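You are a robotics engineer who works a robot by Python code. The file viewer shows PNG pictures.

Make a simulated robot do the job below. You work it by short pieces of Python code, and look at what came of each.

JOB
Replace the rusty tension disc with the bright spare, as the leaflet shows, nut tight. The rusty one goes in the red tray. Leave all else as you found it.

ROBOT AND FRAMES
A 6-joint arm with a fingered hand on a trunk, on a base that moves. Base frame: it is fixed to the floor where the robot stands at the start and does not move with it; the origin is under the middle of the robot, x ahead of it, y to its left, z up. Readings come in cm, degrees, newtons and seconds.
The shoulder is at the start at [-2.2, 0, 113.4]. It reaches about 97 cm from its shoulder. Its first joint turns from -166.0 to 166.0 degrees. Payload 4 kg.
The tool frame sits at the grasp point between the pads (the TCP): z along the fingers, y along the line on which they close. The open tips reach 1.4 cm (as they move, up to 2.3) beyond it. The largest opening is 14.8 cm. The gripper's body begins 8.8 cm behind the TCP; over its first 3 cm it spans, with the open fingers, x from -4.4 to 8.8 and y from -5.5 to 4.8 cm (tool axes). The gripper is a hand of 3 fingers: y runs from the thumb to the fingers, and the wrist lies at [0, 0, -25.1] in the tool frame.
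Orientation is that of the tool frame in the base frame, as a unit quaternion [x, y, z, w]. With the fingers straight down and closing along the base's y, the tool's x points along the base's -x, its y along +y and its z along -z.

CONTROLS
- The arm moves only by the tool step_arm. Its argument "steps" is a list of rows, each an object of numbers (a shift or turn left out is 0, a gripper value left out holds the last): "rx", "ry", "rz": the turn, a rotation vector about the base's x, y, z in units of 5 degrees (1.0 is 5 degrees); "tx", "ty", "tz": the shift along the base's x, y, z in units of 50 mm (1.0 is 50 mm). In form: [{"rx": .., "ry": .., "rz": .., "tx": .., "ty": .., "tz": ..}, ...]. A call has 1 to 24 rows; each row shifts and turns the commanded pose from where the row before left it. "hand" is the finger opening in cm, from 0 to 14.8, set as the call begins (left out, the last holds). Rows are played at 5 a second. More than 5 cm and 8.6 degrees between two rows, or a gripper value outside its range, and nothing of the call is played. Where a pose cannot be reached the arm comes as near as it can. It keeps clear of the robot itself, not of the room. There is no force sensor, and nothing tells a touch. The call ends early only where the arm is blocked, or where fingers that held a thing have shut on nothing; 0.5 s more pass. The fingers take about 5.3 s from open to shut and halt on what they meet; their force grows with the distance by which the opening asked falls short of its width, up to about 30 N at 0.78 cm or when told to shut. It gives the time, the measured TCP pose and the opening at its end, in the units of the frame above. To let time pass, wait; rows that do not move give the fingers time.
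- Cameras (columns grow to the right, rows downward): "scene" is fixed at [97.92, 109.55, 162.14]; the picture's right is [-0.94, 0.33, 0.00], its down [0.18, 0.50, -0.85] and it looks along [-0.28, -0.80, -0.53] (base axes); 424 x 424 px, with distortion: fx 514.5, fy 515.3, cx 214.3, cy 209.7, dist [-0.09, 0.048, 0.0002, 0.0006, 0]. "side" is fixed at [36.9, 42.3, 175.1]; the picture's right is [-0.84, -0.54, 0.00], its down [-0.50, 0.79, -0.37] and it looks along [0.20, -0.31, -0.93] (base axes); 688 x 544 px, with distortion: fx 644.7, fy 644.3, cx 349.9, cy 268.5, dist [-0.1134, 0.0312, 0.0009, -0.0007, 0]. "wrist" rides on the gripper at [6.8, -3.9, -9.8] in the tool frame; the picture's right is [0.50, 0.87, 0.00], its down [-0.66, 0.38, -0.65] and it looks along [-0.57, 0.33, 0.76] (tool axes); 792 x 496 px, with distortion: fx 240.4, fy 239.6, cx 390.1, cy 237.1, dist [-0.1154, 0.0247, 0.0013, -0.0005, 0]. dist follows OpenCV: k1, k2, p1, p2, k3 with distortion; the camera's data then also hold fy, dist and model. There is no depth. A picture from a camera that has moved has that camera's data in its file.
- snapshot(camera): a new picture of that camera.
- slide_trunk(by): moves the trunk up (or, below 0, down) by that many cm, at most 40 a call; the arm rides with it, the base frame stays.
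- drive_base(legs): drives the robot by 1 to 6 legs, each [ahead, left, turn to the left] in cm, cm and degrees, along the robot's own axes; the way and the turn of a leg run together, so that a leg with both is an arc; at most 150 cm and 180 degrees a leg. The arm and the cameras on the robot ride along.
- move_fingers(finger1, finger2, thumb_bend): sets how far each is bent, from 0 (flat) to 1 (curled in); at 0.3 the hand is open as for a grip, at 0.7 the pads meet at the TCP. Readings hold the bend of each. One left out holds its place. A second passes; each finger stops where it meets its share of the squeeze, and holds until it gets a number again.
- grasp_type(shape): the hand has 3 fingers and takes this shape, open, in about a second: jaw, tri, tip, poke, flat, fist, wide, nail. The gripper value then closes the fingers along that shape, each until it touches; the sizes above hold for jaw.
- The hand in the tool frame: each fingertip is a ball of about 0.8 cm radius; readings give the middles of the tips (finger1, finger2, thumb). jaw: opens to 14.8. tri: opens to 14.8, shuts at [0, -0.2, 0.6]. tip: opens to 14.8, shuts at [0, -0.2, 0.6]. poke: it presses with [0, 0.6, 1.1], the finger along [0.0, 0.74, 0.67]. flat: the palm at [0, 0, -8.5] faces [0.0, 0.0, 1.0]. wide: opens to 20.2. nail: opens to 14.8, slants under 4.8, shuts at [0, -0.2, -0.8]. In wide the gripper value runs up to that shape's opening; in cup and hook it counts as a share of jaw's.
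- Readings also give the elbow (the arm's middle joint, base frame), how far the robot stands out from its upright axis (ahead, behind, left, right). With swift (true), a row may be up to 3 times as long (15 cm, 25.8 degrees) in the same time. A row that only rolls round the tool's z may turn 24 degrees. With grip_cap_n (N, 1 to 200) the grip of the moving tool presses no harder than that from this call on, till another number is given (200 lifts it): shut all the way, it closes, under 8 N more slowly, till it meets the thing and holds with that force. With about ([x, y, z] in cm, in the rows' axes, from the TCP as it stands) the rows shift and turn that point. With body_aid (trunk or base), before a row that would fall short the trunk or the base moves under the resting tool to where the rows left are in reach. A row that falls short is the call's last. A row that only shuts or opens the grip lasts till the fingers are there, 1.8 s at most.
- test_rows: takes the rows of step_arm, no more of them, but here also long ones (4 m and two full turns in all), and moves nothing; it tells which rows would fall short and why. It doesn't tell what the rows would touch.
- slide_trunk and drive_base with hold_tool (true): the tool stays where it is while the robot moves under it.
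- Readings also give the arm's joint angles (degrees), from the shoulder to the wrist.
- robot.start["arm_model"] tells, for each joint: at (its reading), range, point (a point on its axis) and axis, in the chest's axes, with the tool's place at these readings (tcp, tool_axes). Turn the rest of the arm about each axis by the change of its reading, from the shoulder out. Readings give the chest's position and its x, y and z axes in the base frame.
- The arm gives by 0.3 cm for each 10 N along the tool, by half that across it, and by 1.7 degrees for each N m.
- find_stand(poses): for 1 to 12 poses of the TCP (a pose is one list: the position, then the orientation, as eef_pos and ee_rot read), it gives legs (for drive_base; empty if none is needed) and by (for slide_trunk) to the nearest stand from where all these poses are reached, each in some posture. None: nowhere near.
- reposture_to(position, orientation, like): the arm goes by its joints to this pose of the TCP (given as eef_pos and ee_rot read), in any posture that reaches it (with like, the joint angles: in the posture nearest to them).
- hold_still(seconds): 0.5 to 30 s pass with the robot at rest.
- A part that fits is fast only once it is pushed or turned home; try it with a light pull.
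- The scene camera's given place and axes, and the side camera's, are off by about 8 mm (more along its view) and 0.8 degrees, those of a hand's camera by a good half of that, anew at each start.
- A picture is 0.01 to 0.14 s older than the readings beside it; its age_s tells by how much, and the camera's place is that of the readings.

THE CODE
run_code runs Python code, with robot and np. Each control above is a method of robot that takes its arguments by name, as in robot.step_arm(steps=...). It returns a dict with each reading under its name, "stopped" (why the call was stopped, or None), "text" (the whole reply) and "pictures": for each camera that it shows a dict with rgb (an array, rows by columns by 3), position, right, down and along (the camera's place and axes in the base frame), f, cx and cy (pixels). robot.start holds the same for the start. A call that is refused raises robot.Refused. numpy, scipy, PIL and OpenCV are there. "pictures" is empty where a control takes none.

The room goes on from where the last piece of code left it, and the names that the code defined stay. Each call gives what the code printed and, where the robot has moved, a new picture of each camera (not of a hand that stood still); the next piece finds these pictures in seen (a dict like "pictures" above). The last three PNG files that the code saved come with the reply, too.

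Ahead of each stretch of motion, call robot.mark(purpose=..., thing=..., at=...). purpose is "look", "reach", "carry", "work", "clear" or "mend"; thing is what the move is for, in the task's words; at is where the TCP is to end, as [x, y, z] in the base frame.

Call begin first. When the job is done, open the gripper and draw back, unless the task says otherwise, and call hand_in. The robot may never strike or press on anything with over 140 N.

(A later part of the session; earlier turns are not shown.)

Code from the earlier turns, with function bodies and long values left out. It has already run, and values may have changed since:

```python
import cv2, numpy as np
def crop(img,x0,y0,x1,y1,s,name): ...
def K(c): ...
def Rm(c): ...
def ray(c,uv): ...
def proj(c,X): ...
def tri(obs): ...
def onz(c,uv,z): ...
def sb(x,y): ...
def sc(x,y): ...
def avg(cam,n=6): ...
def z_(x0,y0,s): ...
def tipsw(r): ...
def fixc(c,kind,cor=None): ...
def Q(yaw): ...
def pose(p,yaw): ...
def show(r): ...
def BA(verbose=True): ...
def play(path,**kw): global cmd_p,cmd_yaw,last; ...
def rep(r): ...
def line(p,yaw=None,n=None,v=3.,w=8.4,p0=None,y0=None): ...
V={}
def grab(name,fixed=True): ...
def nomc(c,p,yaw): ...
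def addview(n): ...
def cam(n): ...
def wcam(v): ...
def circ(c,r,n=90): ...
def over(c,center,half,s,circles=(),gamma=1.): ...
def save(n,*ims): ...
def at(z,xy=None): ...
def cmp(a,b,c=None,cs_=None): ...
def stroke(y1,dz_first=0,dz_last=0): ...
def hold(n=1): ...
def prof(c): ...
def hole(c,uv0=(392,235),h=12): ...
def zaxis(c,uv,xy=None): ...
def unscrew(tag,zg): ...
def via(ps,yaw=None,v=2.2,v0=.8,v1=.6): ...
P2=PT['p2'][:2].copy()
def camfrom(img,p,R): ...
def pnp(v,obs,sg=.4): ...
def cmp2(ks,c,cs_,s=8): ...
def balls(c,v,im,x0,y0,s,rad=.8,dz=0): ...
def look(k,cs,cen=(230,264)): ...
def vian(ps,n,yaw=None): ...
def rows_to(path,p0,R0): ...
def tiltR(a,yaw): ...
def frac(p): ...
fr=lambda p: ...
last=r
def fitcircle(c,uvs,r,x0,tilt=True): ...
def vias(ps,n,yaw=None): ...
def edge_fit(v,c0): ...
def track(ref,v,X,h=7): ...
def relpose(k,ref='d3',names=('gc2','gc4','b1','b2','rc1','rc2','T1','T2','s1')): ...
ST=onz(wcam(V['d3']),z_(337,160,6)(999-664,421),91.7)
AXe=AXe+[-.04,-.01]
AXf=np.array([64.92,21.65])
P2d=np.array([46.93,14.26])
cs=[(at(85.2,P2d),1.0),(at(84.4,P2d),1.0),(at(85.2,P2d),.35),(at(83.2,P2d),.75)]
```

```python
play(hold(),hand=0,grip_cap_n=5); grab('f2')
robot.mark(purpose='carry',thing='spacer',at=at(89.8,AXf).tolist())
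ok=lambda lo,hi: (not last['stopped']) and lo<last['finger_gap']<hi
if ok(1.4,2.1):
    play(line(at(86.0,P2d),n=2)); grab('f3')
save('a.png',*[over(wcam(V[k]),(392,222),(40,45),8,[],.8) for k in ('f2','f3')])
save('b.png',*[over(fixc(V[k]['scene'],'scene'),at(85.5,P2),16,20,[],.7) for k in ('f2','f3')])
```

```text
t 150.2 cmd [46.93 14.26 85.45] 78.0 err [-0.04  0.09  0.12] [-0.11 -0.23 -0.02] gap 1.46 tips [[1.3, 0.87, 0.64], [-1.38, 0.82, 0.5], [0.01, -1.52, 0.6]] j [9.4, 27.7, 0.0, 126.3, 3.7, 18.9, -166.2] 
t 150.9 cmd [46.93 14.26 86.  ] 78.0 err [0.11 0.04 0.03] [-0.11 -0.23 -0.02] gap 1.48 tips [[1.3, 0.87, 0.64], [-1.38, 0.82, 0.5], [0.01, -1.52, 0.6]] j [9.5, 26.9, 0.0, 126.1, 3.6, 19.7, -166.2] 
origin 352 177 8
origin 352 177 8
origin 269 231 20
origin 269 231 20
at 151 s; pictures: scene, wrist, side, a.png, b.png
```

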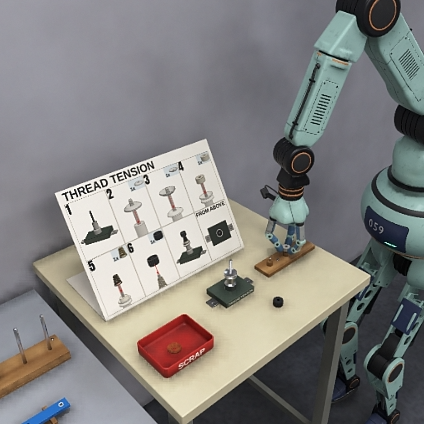

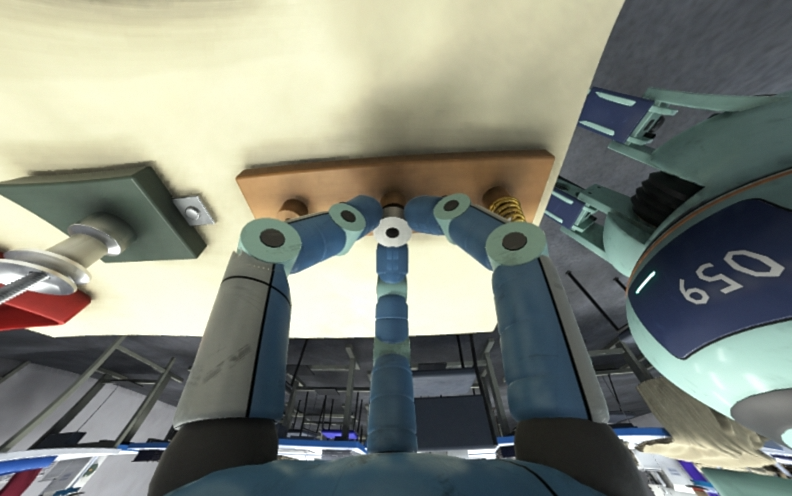

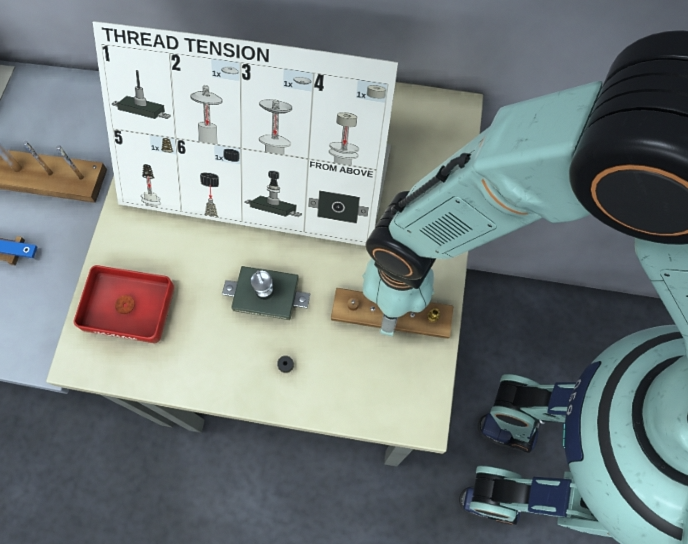

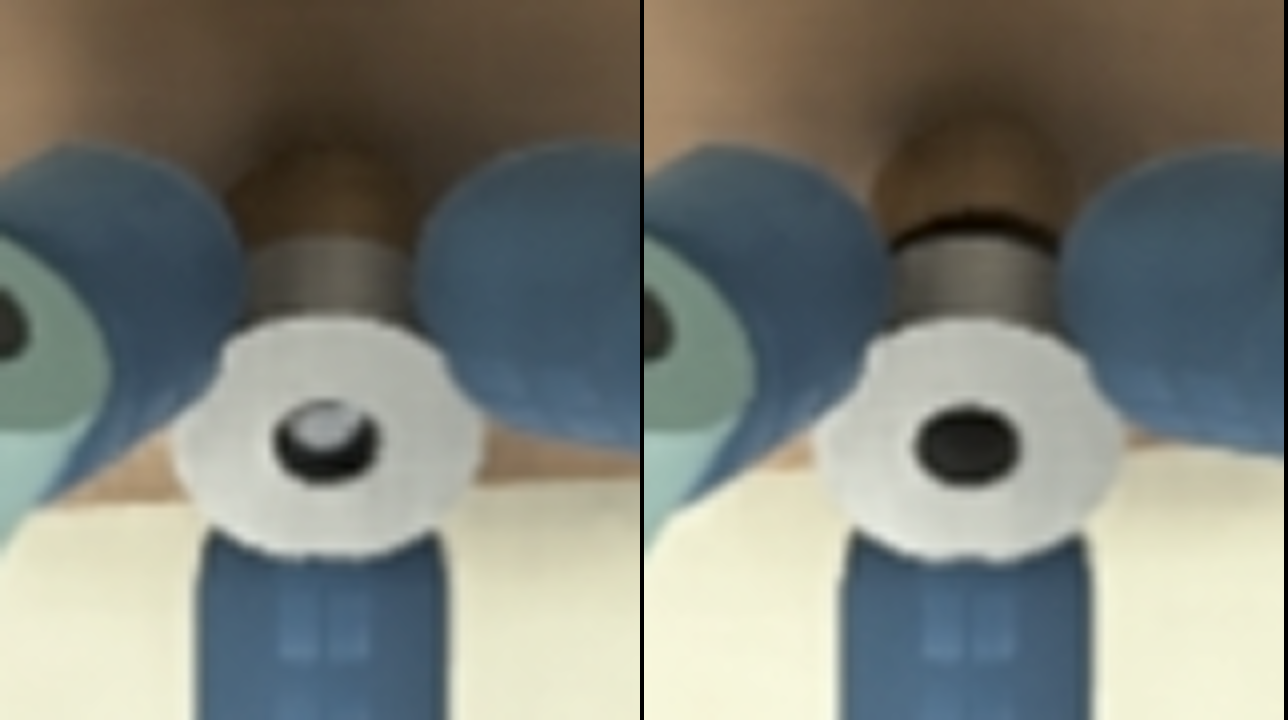

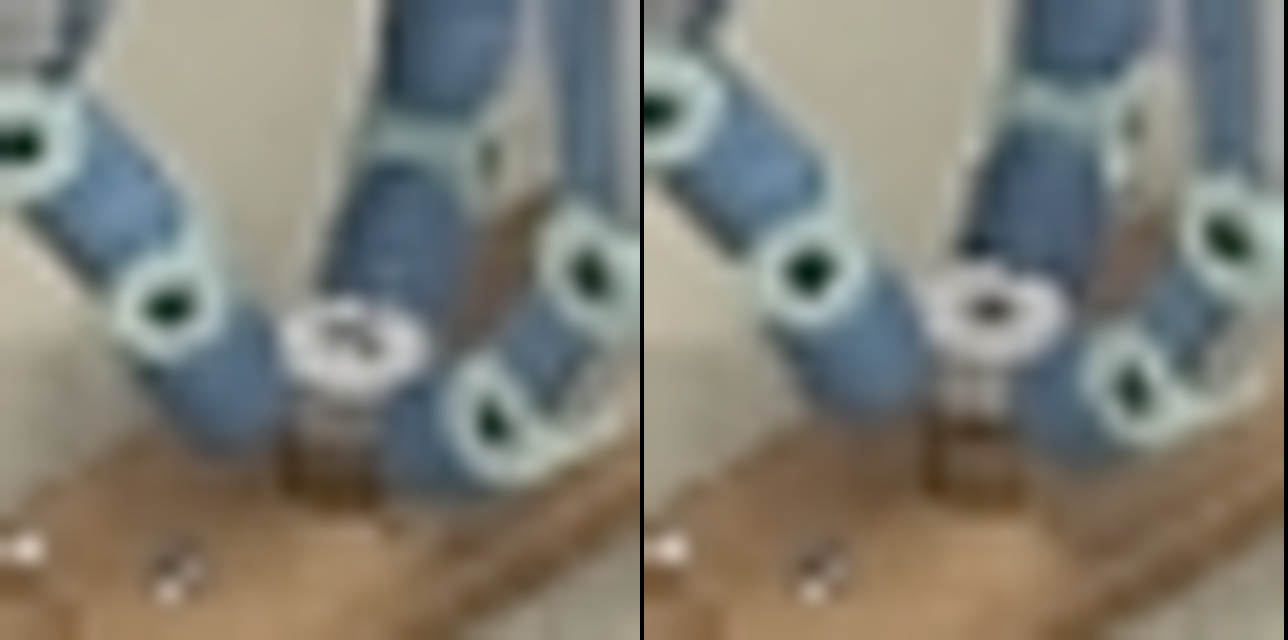

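```python
AXg=np.array([64.92,21.72])
play(vias([at(87.6,P2d),[50,15.5,91.5],[62.3,20.6,94.6],at(93.8,AXg),at(93.1,AXg)],18)); grab('f4')
c,x=relpose('f4')
def insview(k,zs,rr):
    c,x=relpose(k); z=V[k]['p'][2]+x[2]
    cs=[(at(91.7,ST),.2),(at(90.,ST),.3)]+[(at(z+a,ST),b) for a,b in zip(zs,rr)]
    save('a.png',over(c,(392,218),(32,42),10,[],.8),over(c,(392,218),(32,42),10,cs,.8))
    cs=[(at(91.6),.25)]+[(at(z+a-.1),b) for a,b in zip(zs,rr)]
    save('b.png',over(fixc(V[k]['scene'],'scene'),at(91.5),16,20,cs,.7),over(fixc(V[k]['side'],'side'),at(91.5),20,16,cs,.7))
    return c,x
c,x=insview('f4',[-.2,-.2,-1.05],[1,.35,1])
```

```text
t 154.9 cmd [64.92 21.72 93.1 ] 78.0 err [-0.05  0.06 -0.01] [-0.02 -0.16 -0.02] gap 1.48 tips [[1.47, 0.73, 0.62], [-1.44, 0.76, 0.59], [0.01, -1.52, 0.6]] j [3.8, 38.0, 0.0, 84.4, 0.6, 50.4, -157.5] 
['gc2', 'gc4', 'b1', 'b2', 'rc1', 'rc2', 'T1']
dp,drot [-0.02  0.02 -0.16 -0.01 -0.11  0.25] sd [0.03 0.06 0.05 0.31 0.15 0.09] res [ 0.09 -0.13  0.04 -0.08 -0.08 -0.14  0.22  0.08 -0.16  0.1  -0.34  0.38  0.29 -0.35]
['gc2', 'gc4', 'b1', 'b2', 'rc1', 'rc2', 'T1']
dp,drot [-0.02  0.02 -0.16 -0.01 -0.11  0.25] sd [0.03 0.06 0.05 0.31 0.15 0.09] res [ 0.09 -0.13  0.04 -0.08 -0.08 -0.14  0.22  0.08 -0.16  0.1  -0.34  0.38  0.29 -0.35]
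origin 360 176 10
origin 360 176 10
origin 214 243 20
origin 237 251 16
at 155 s; pictures: scene, wrist, side, a.png, b.png
```

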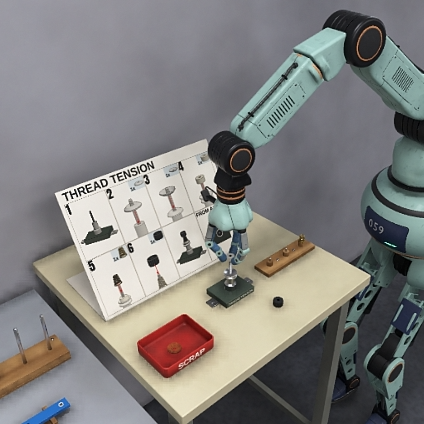

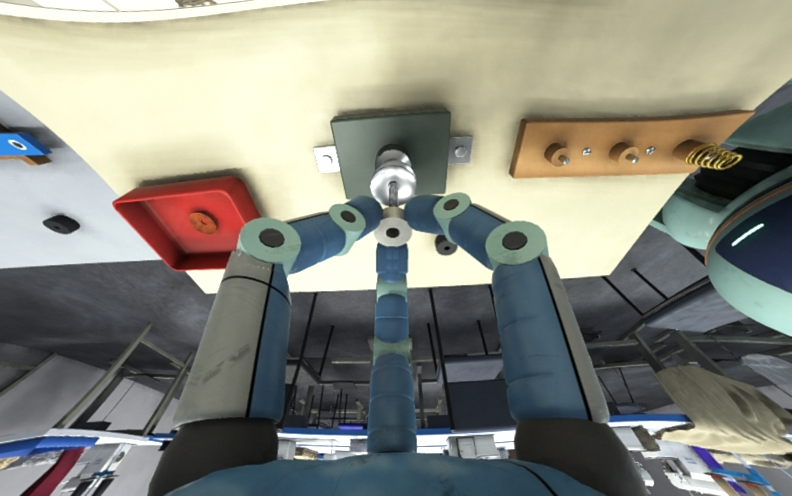

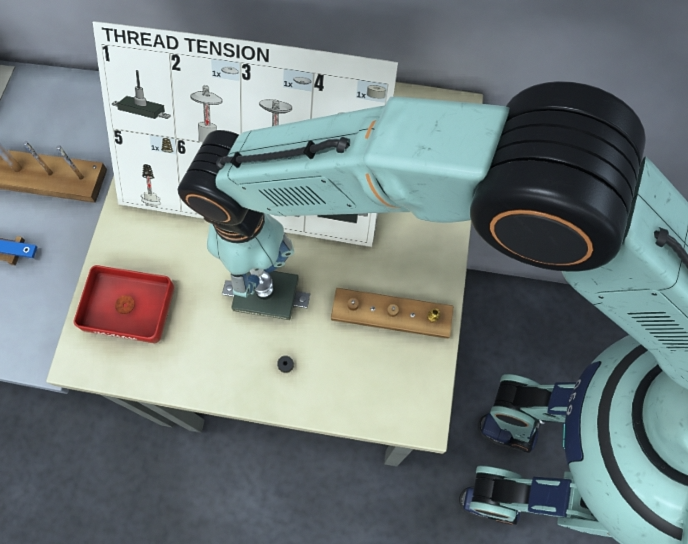

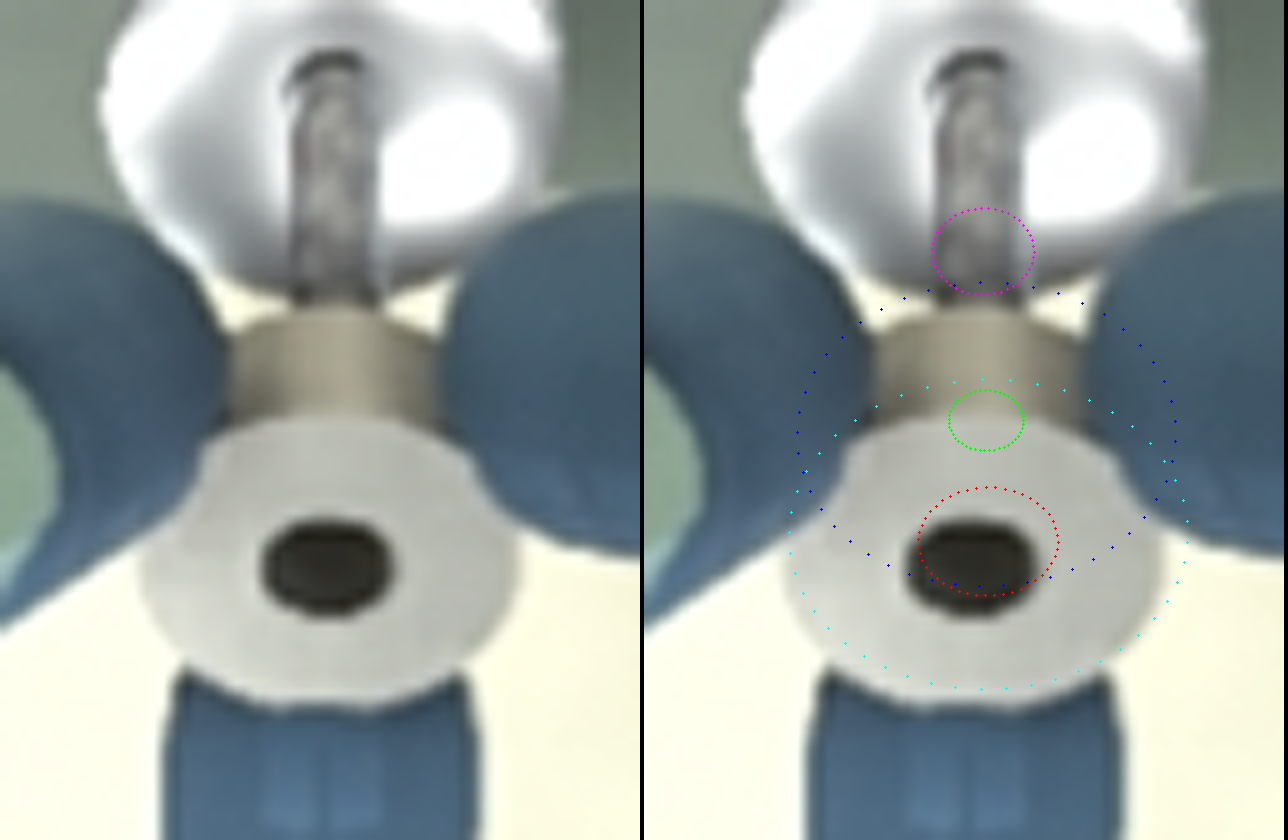

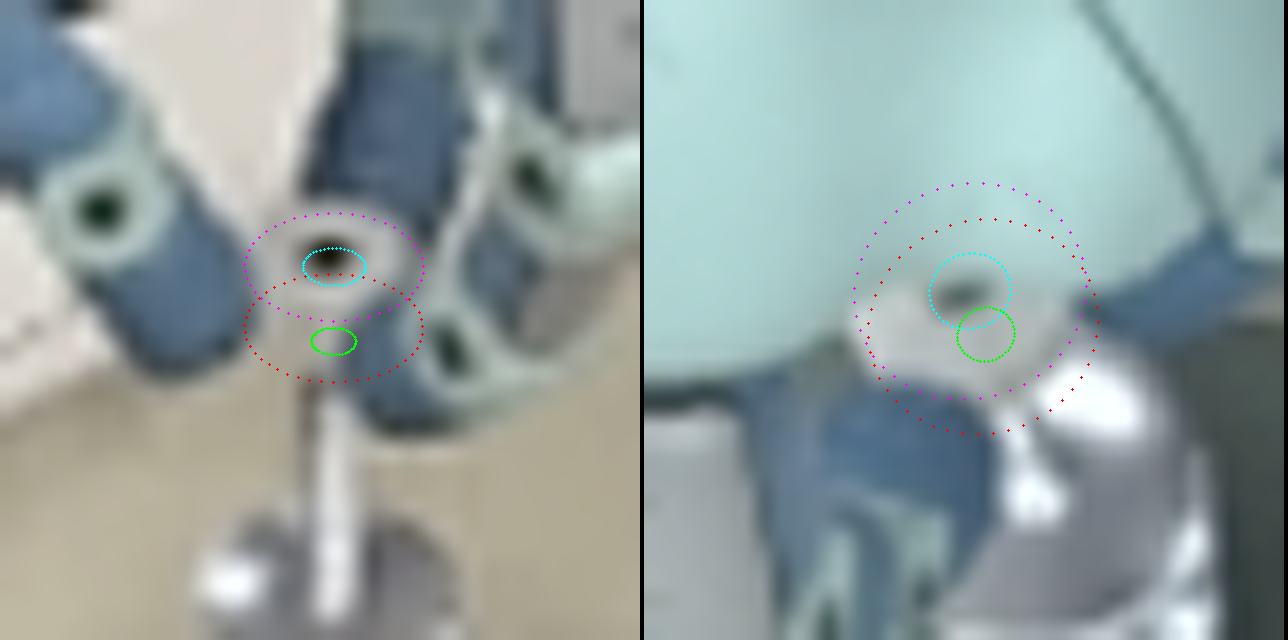

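```python
AXg=AXg+[-.075,0]
play([(at(92.95,AXg),78)]+line(at(91.7,AXg),78,n=4,p0=at(92.95,AXg),y0=78)); grab('f5')
save('a.png',*[over(wcam(V[k]),(392,218),(32,42),10,[],.8) for k in ('f4','f5')])
```

```text
t 156.1 cmd [64.84 21.72 91.7 ] 78.0 err [ 0.03  0.02 -0.11] [-0.02 -0.16 -0.02] gap 1.6 tips [[1.34, 0.88, 0.65], [-1.42, 0.82, 0.54], [0.01, -1.52, 0.6]] j [3.8, 39.0, 0.0, 84.9, 0.7, 48.8, -157.6] 
origin 360 176 10
origin 360 176 10
at 156 s; pictures: scene, wrist, side, a.png
```

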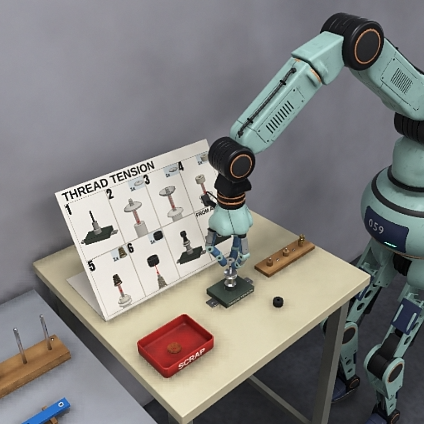

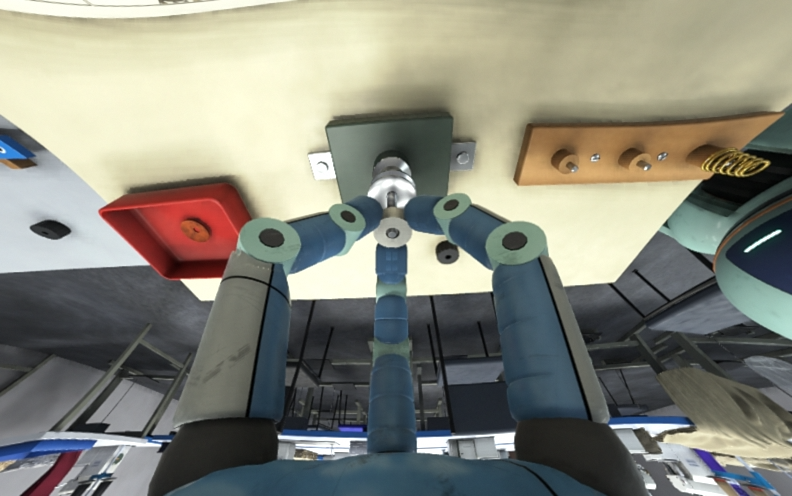

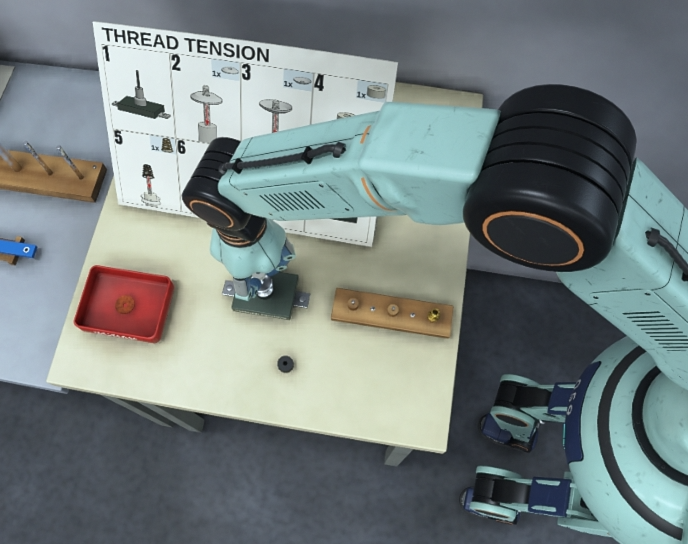

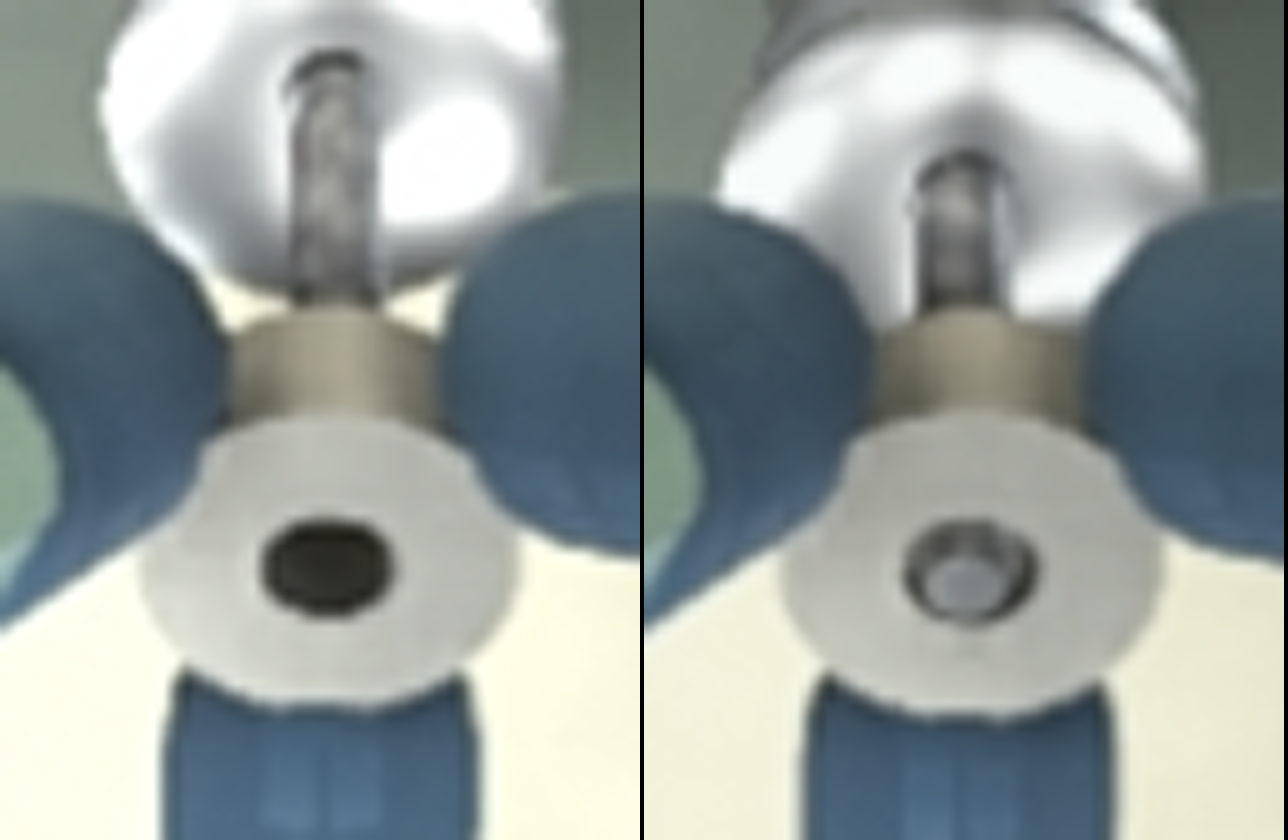

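```python
play(line(at(89.8,AXg),n=4))
robot.mark(purpose='clear',thing='spacer',at=at(93.5,AXg).tolist())
play(hold(),hand=3.0); grab('f6')
save('b.png',*[over(wcam(V[k]),(392,215),(40,45),8,[(at(88.85),1),(at(88.2),1.5)],.8) for k in ('c2','f6')])
P3d=np.array([41.33,11.9])
robot.mark(purpose='reach',thing='spring',at=at(86.0,P3d).tolist())
play(via([at(93.5,AXg),[62,20.4,94.2],[43.5,12.8,90.5],at(88.2,P3d),at(86.0,P3d)],yaw=74,v=3,v0=1.2,v1=.7)); grab('g1')
look('g1',[(at(86.3,P3d),.55),(at(84.45,P3d),.9),(at(83.2,P3d),.75)],(301,240))
save('c.png',*[over(fixc(V[k]['scene'],'scene'),at(89),16,20,[],.7) for k in ('s7','g1')])
```

```text
t 157.2 cmd [64.84 21.72 89.8 ] 78.0 err [-0.03 -0.08 -0.06] [-0.02 -0.16 -0.02] gap 1.6 tips [[1.34, 0.88, 0.65], [-1.42, 0.82, 0.54], [0.01, -1.52, 0.6]] j [3.8, 40.8, 0.0, 85.0, 0.7, 46.9, -157.6] 
t 158.2 cmd [64.84 21.72 89.8 ] 78.0 err [-0.05 -0.08 -0.03] [-0.11 -0.23 -0.09] gap 2.97 tips [[2.01, 1.13, 0.63], [-2.02, 1.21, 0.63], [-0.09, -2.3, 0.6]] j [3.8, 40.7, 0.0, 85.1, 0.7, 46.9, -157.6] 
origin 352 170 8
origin 352 170 8
t 161.7 cmd [41.33 11.9  86.  ] 74.0 err [ 0.02  0.   -0.14] [ 0.12 -0.34 -0.01] gap 2.99 tips [[2.02, 1.11, 0.61], [-2.02, 1.21, 0.63], [-0.09, -2.3, 0.6]] j [12.6, 23.1, 0.0, 136.9, 7.3, 12.8, -169.0] 
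origin 326 165 5
origin 273 212 12
origin 214 252 20
origin 214 252 20
at 162 s; pictures: scene, wrist, side, b.png, a.png, c.png
```

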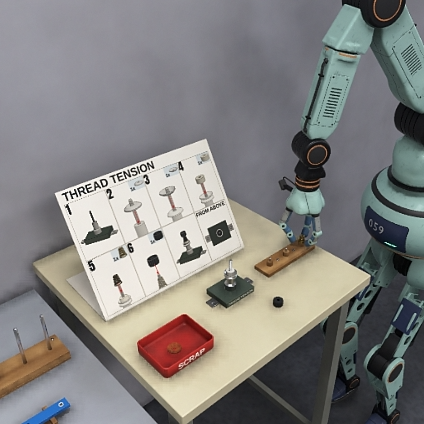

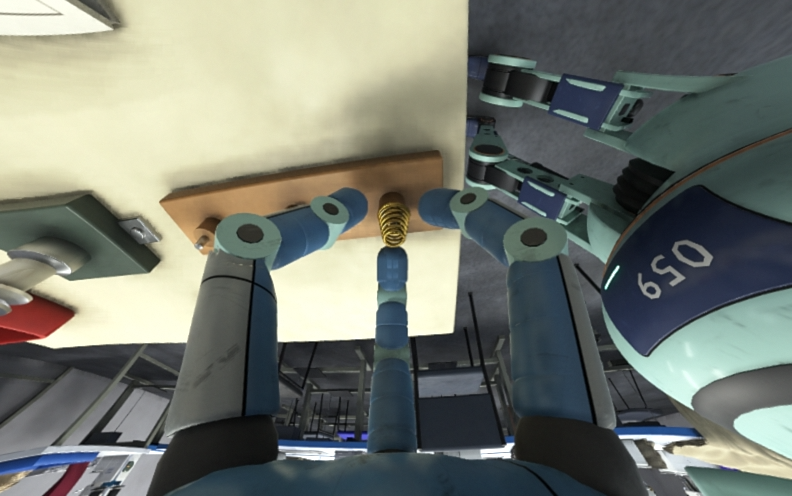

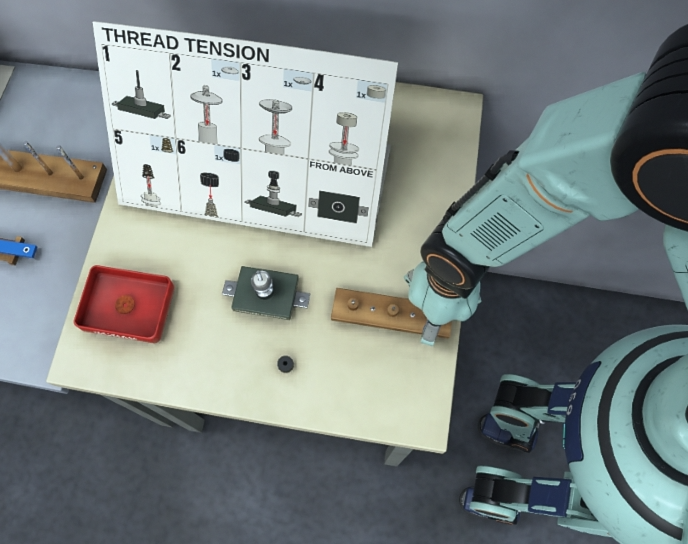

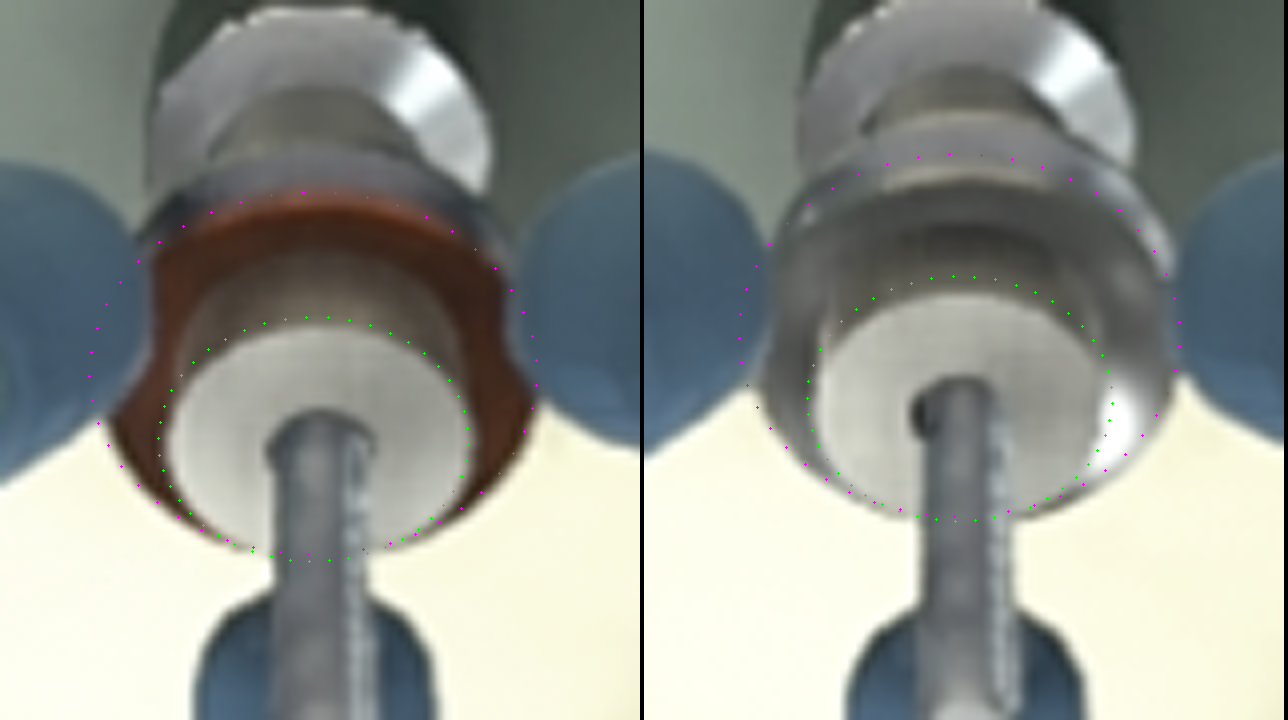

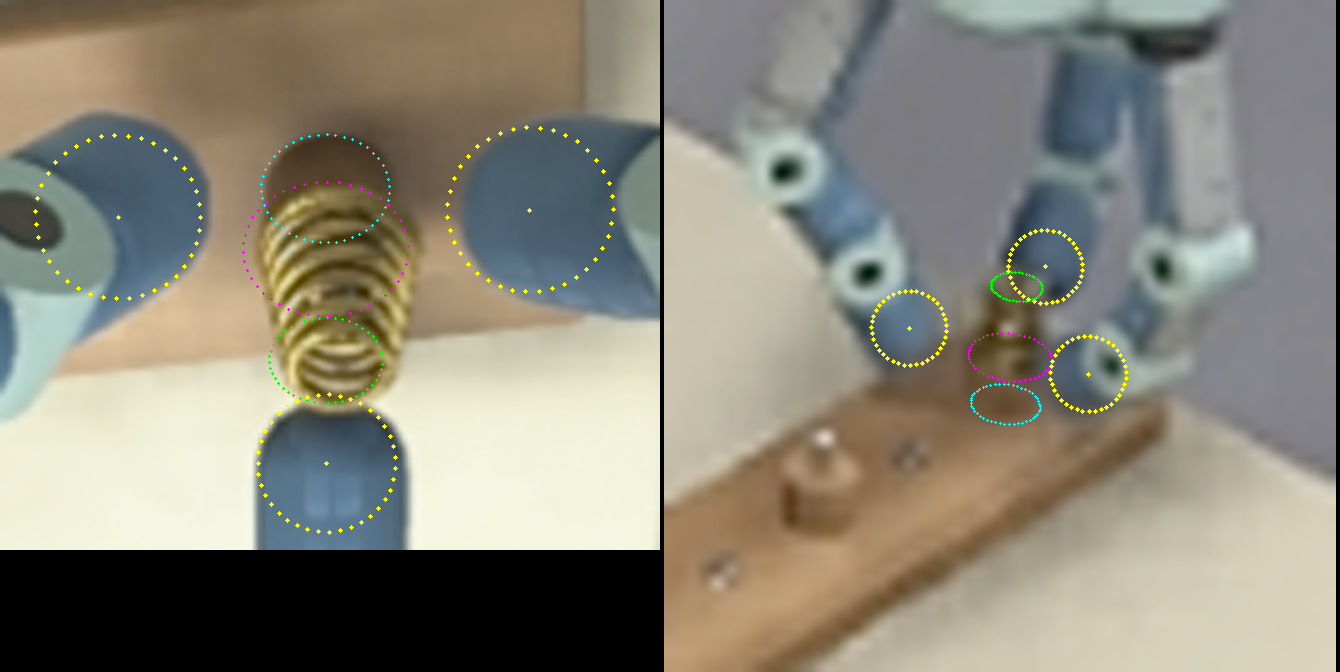

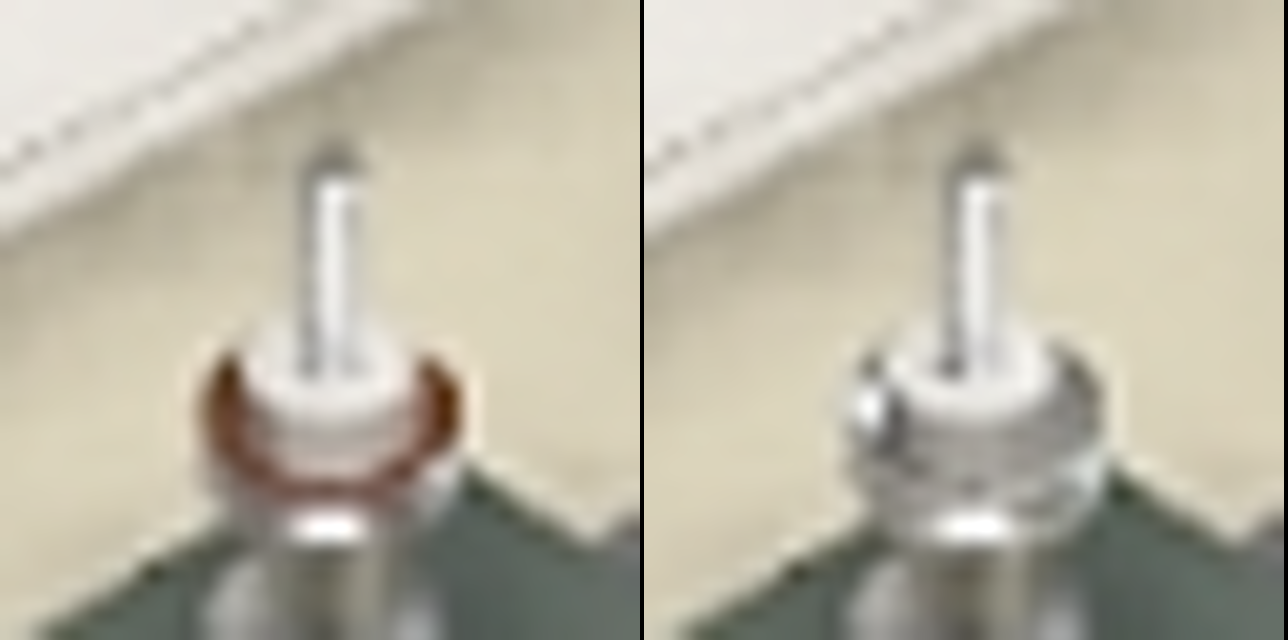

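```python
play(hold(),hand=0,grip_cap_n=6); grab('g2')
robot.mark(purpose='carry',thing='spring',at=at(90.55,AXg).tolist())
if ok(.9,1.5):
    play(line(at(87.5,P3d),n=4)); grab('g3')
    if ok(.9,1.5):
        AXh=np.array([64.88,21.72])
        play(vias([[43.5,12.8,90.5],[61.5,20.3,95.1],at(94.4,AXh),at(93.7,AXh)],17,yaw=78)); grab('g4')
        c,x=insview('g4',[.4,-1.5],[.55,.9])
save('c.png',*[over(wcam(V[k]),(392,222),(32,42),10,[],.8) for k in ('g2','g3') if k in V])
```

```text
t 162.9 cmd [41.33 11.9  86.  ] 74.0 err [ 0.04  0.02 -0.18] [ 0.02 -0.41 -0.1 ] gap 1.08 tips [[1.16, 0.6, 0.64], [-1.24, 0.72, 0.66], [-0.04, -1.16, 0.6]] j [12.6, 23.2, 0.0, 136.8, 7.3, 12.7, -169.0] 
t 164.0 cmd [41.33 11.9  87.5 ] 74.0 err [-0.04 -0.04 -0.04] [ 0.02 -0.41 -0.1 ] gap 1.08 tips [[1.16, 0.6, 0.64], [-1.24, 0.72, 0.66], [-0.04, -1.16, 0.6]] j [12.8, 20.5, 0.0, 137.0, 6.2, 15.2, -168.1] 
t 167.8 cmd [64.88 21.72 93.7 ] 78.0 err [-0.08  0.05  0.08] [0.09 0.07 0.14] gap 0.99 tips [[1.11, 0.73, 0.56], [-1.41, 0.86, 0.61], [-0.04, -1.16, 0.6]] j [3.8, 37.2, 0.0, 84.3, 0.7, 51.3, -157.7] 
['gc2', 'gc4', 'b1', 'b2', 'rc1', 'rc2', 'T1']
dp,drot [-0.06  0.03 -0.02  0.    0.06  0.4 ] sd [0.03 0.06 0.05 0.31 0.14 0.09] res [-0.03 -0.07  0.04 -0.3  -0.01 -0.15  0.17  0.38 -0.02  0.1  -0.32  0.38  0.24 -0.32]
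origin 360 176 10
origin 360 176 10
origin 214 243 20
origin 237 251 16
origin 360 180 10
origin 360 180 10
at 168 s; pictures: scene, wrist, side, a.png, b.png, c.png
```

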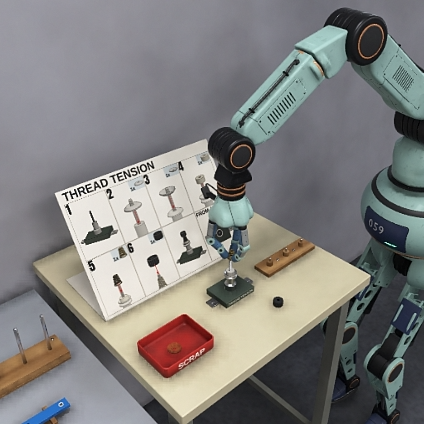

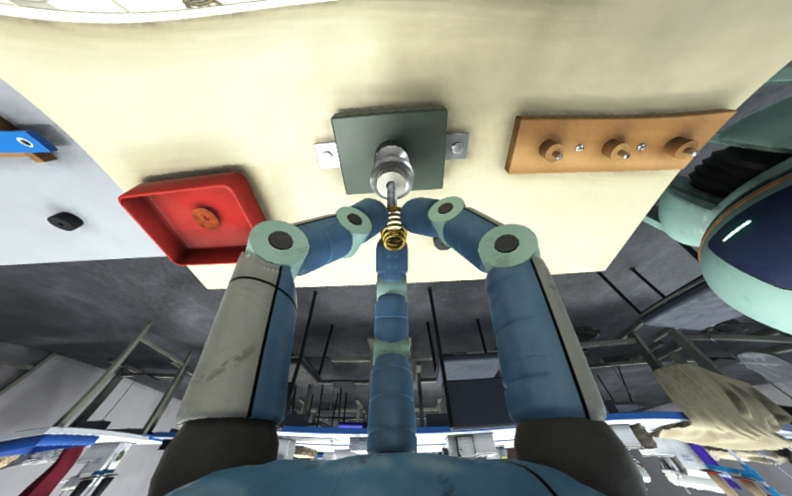

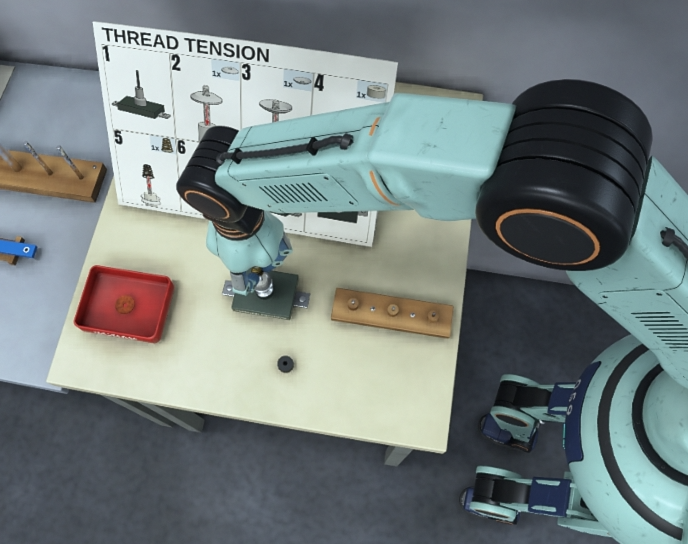

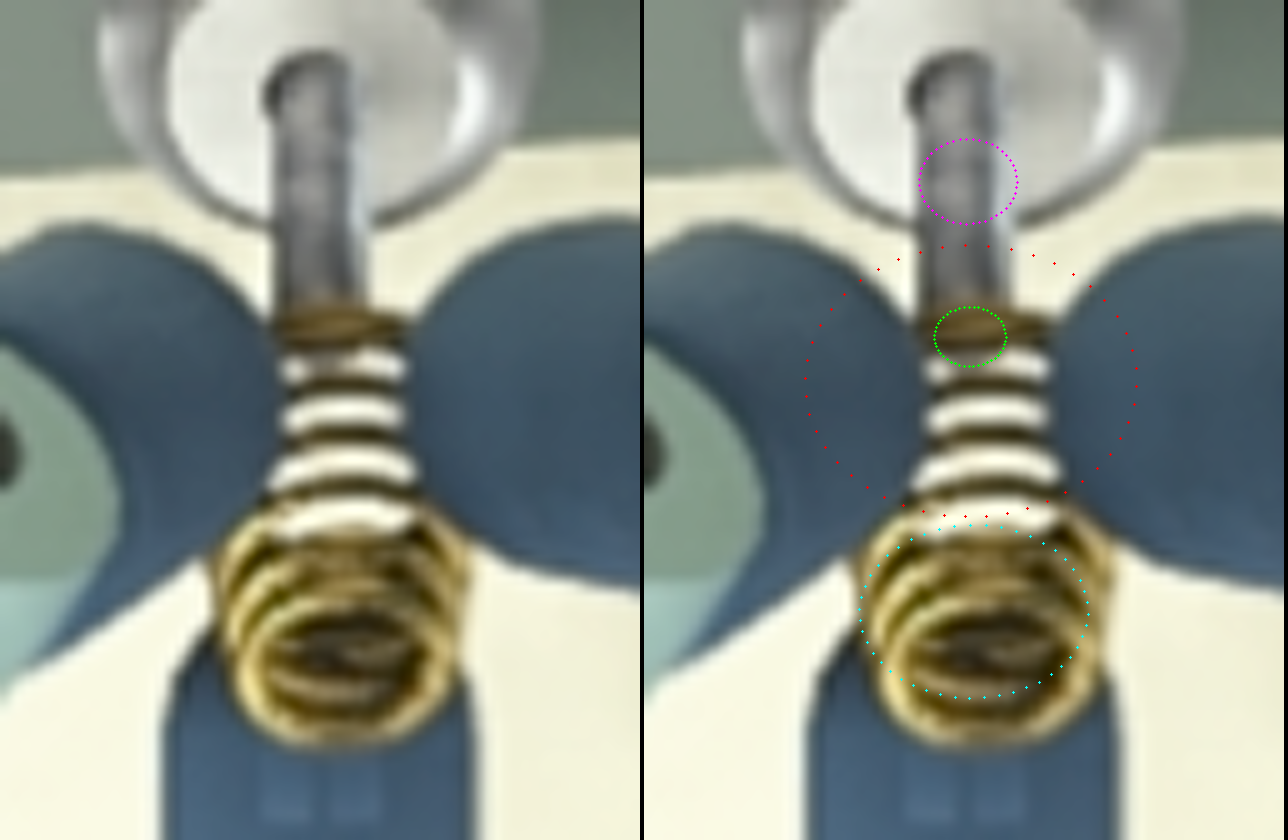

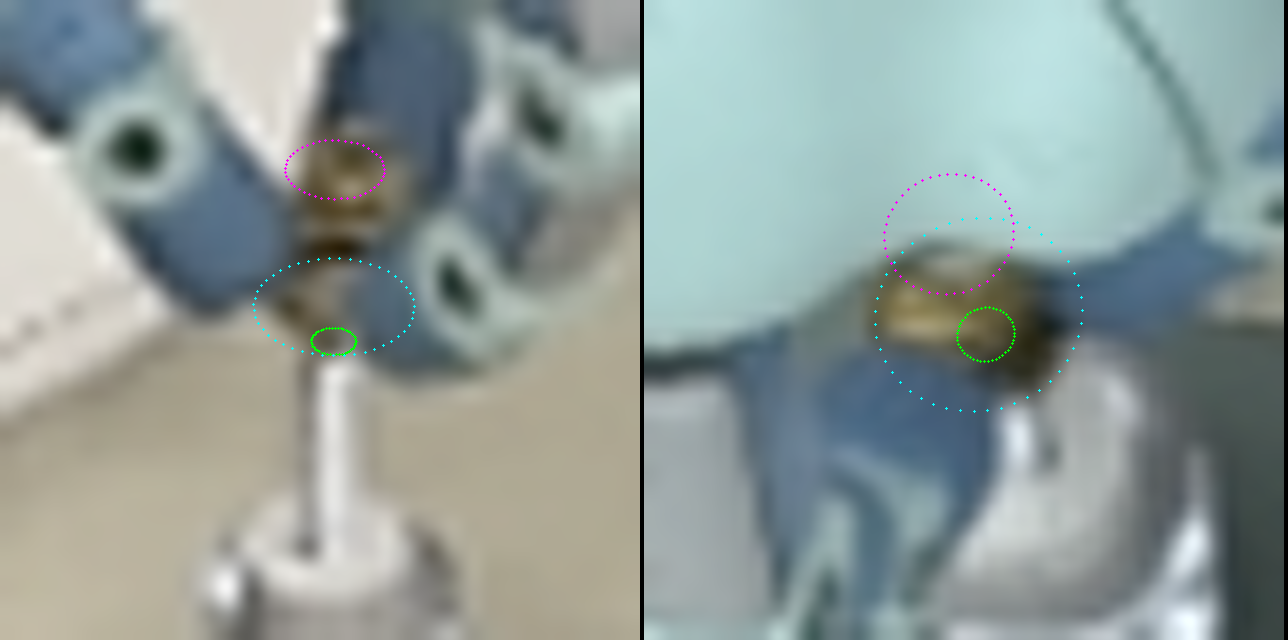

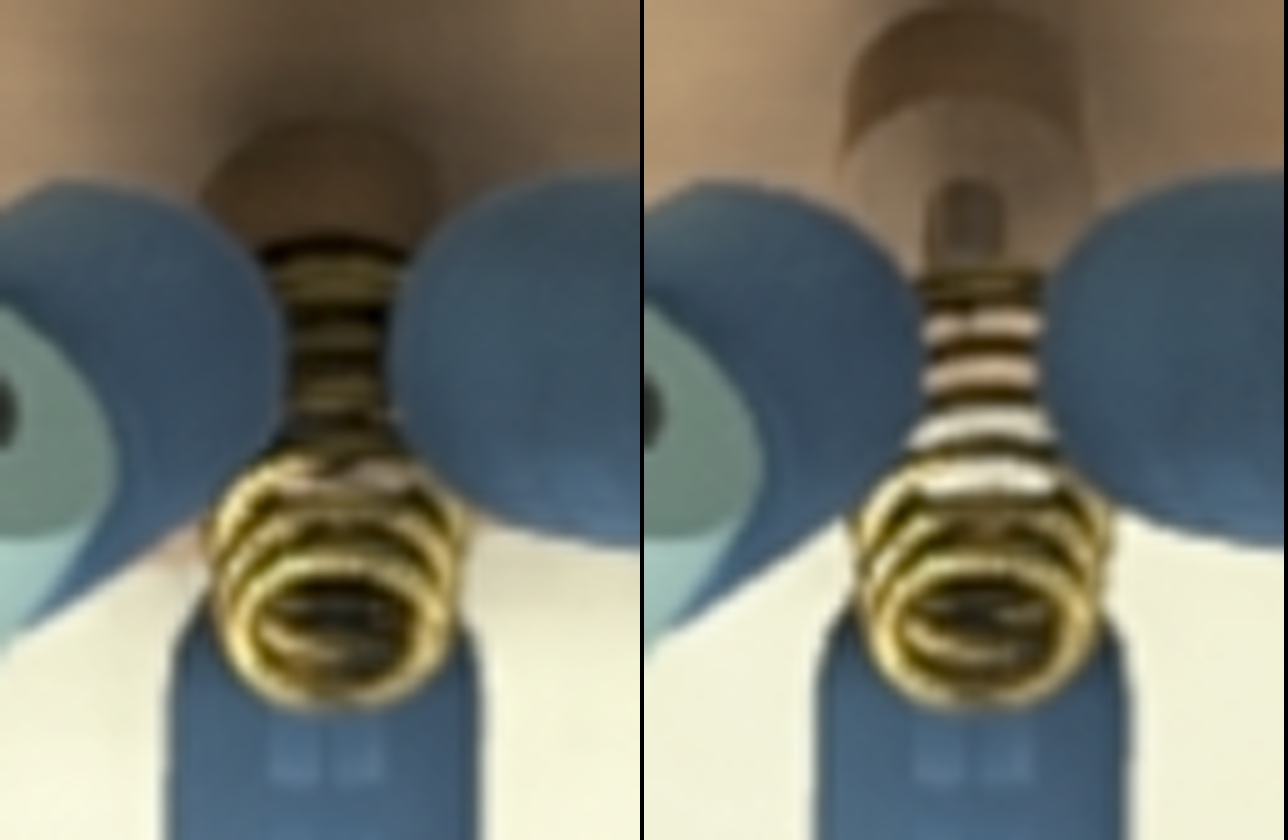

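```python
AXh=AXh+[.14,-.18]
play([(at(93.5,AXh),78)]+line(at(92.3,AXh),78,n=4,p0=at(93.5,AXh),y0=78)); grab('g5')
c,x=insview('g5',[.6,-1.3],[.55,.9])
```

```text
t 169.1 cmd [65.02 21.54 92.3 ] 78.0 err [-0.01 -0.09 -0.06] [ 0.07 -0.09  0.14] gap 0.99 tips [[1.15, 0.69, 0.64], [-1.41, 0.86, 0.61], [-0.04, -1.16, 0.6]] j [4.0, 38.7, 0.0, 84.3, 0.7, 49.8, -158.0] 
['gc2', 'gc4', 'b1', 'b2', 'rc1', 'rc2', 'T1']
dp,drot [-0.03  0.02 -0.03 -0.1  -0.12  0.32] sd [0.03 0.05 0.04 0.29 0.12 0.07] res [ 0.07  0.09 -0.12 -0.03 -0.05 -0.04  0.04 -0.14  0.02 -0.06  0.04  0.22  0.03 -0.08]
origin 360 176 10
origin 360 176 10
origin 214 243 20
origin 237 251 16
at 169 s; pictures: scene, wrist, side, a.png, b.png
```

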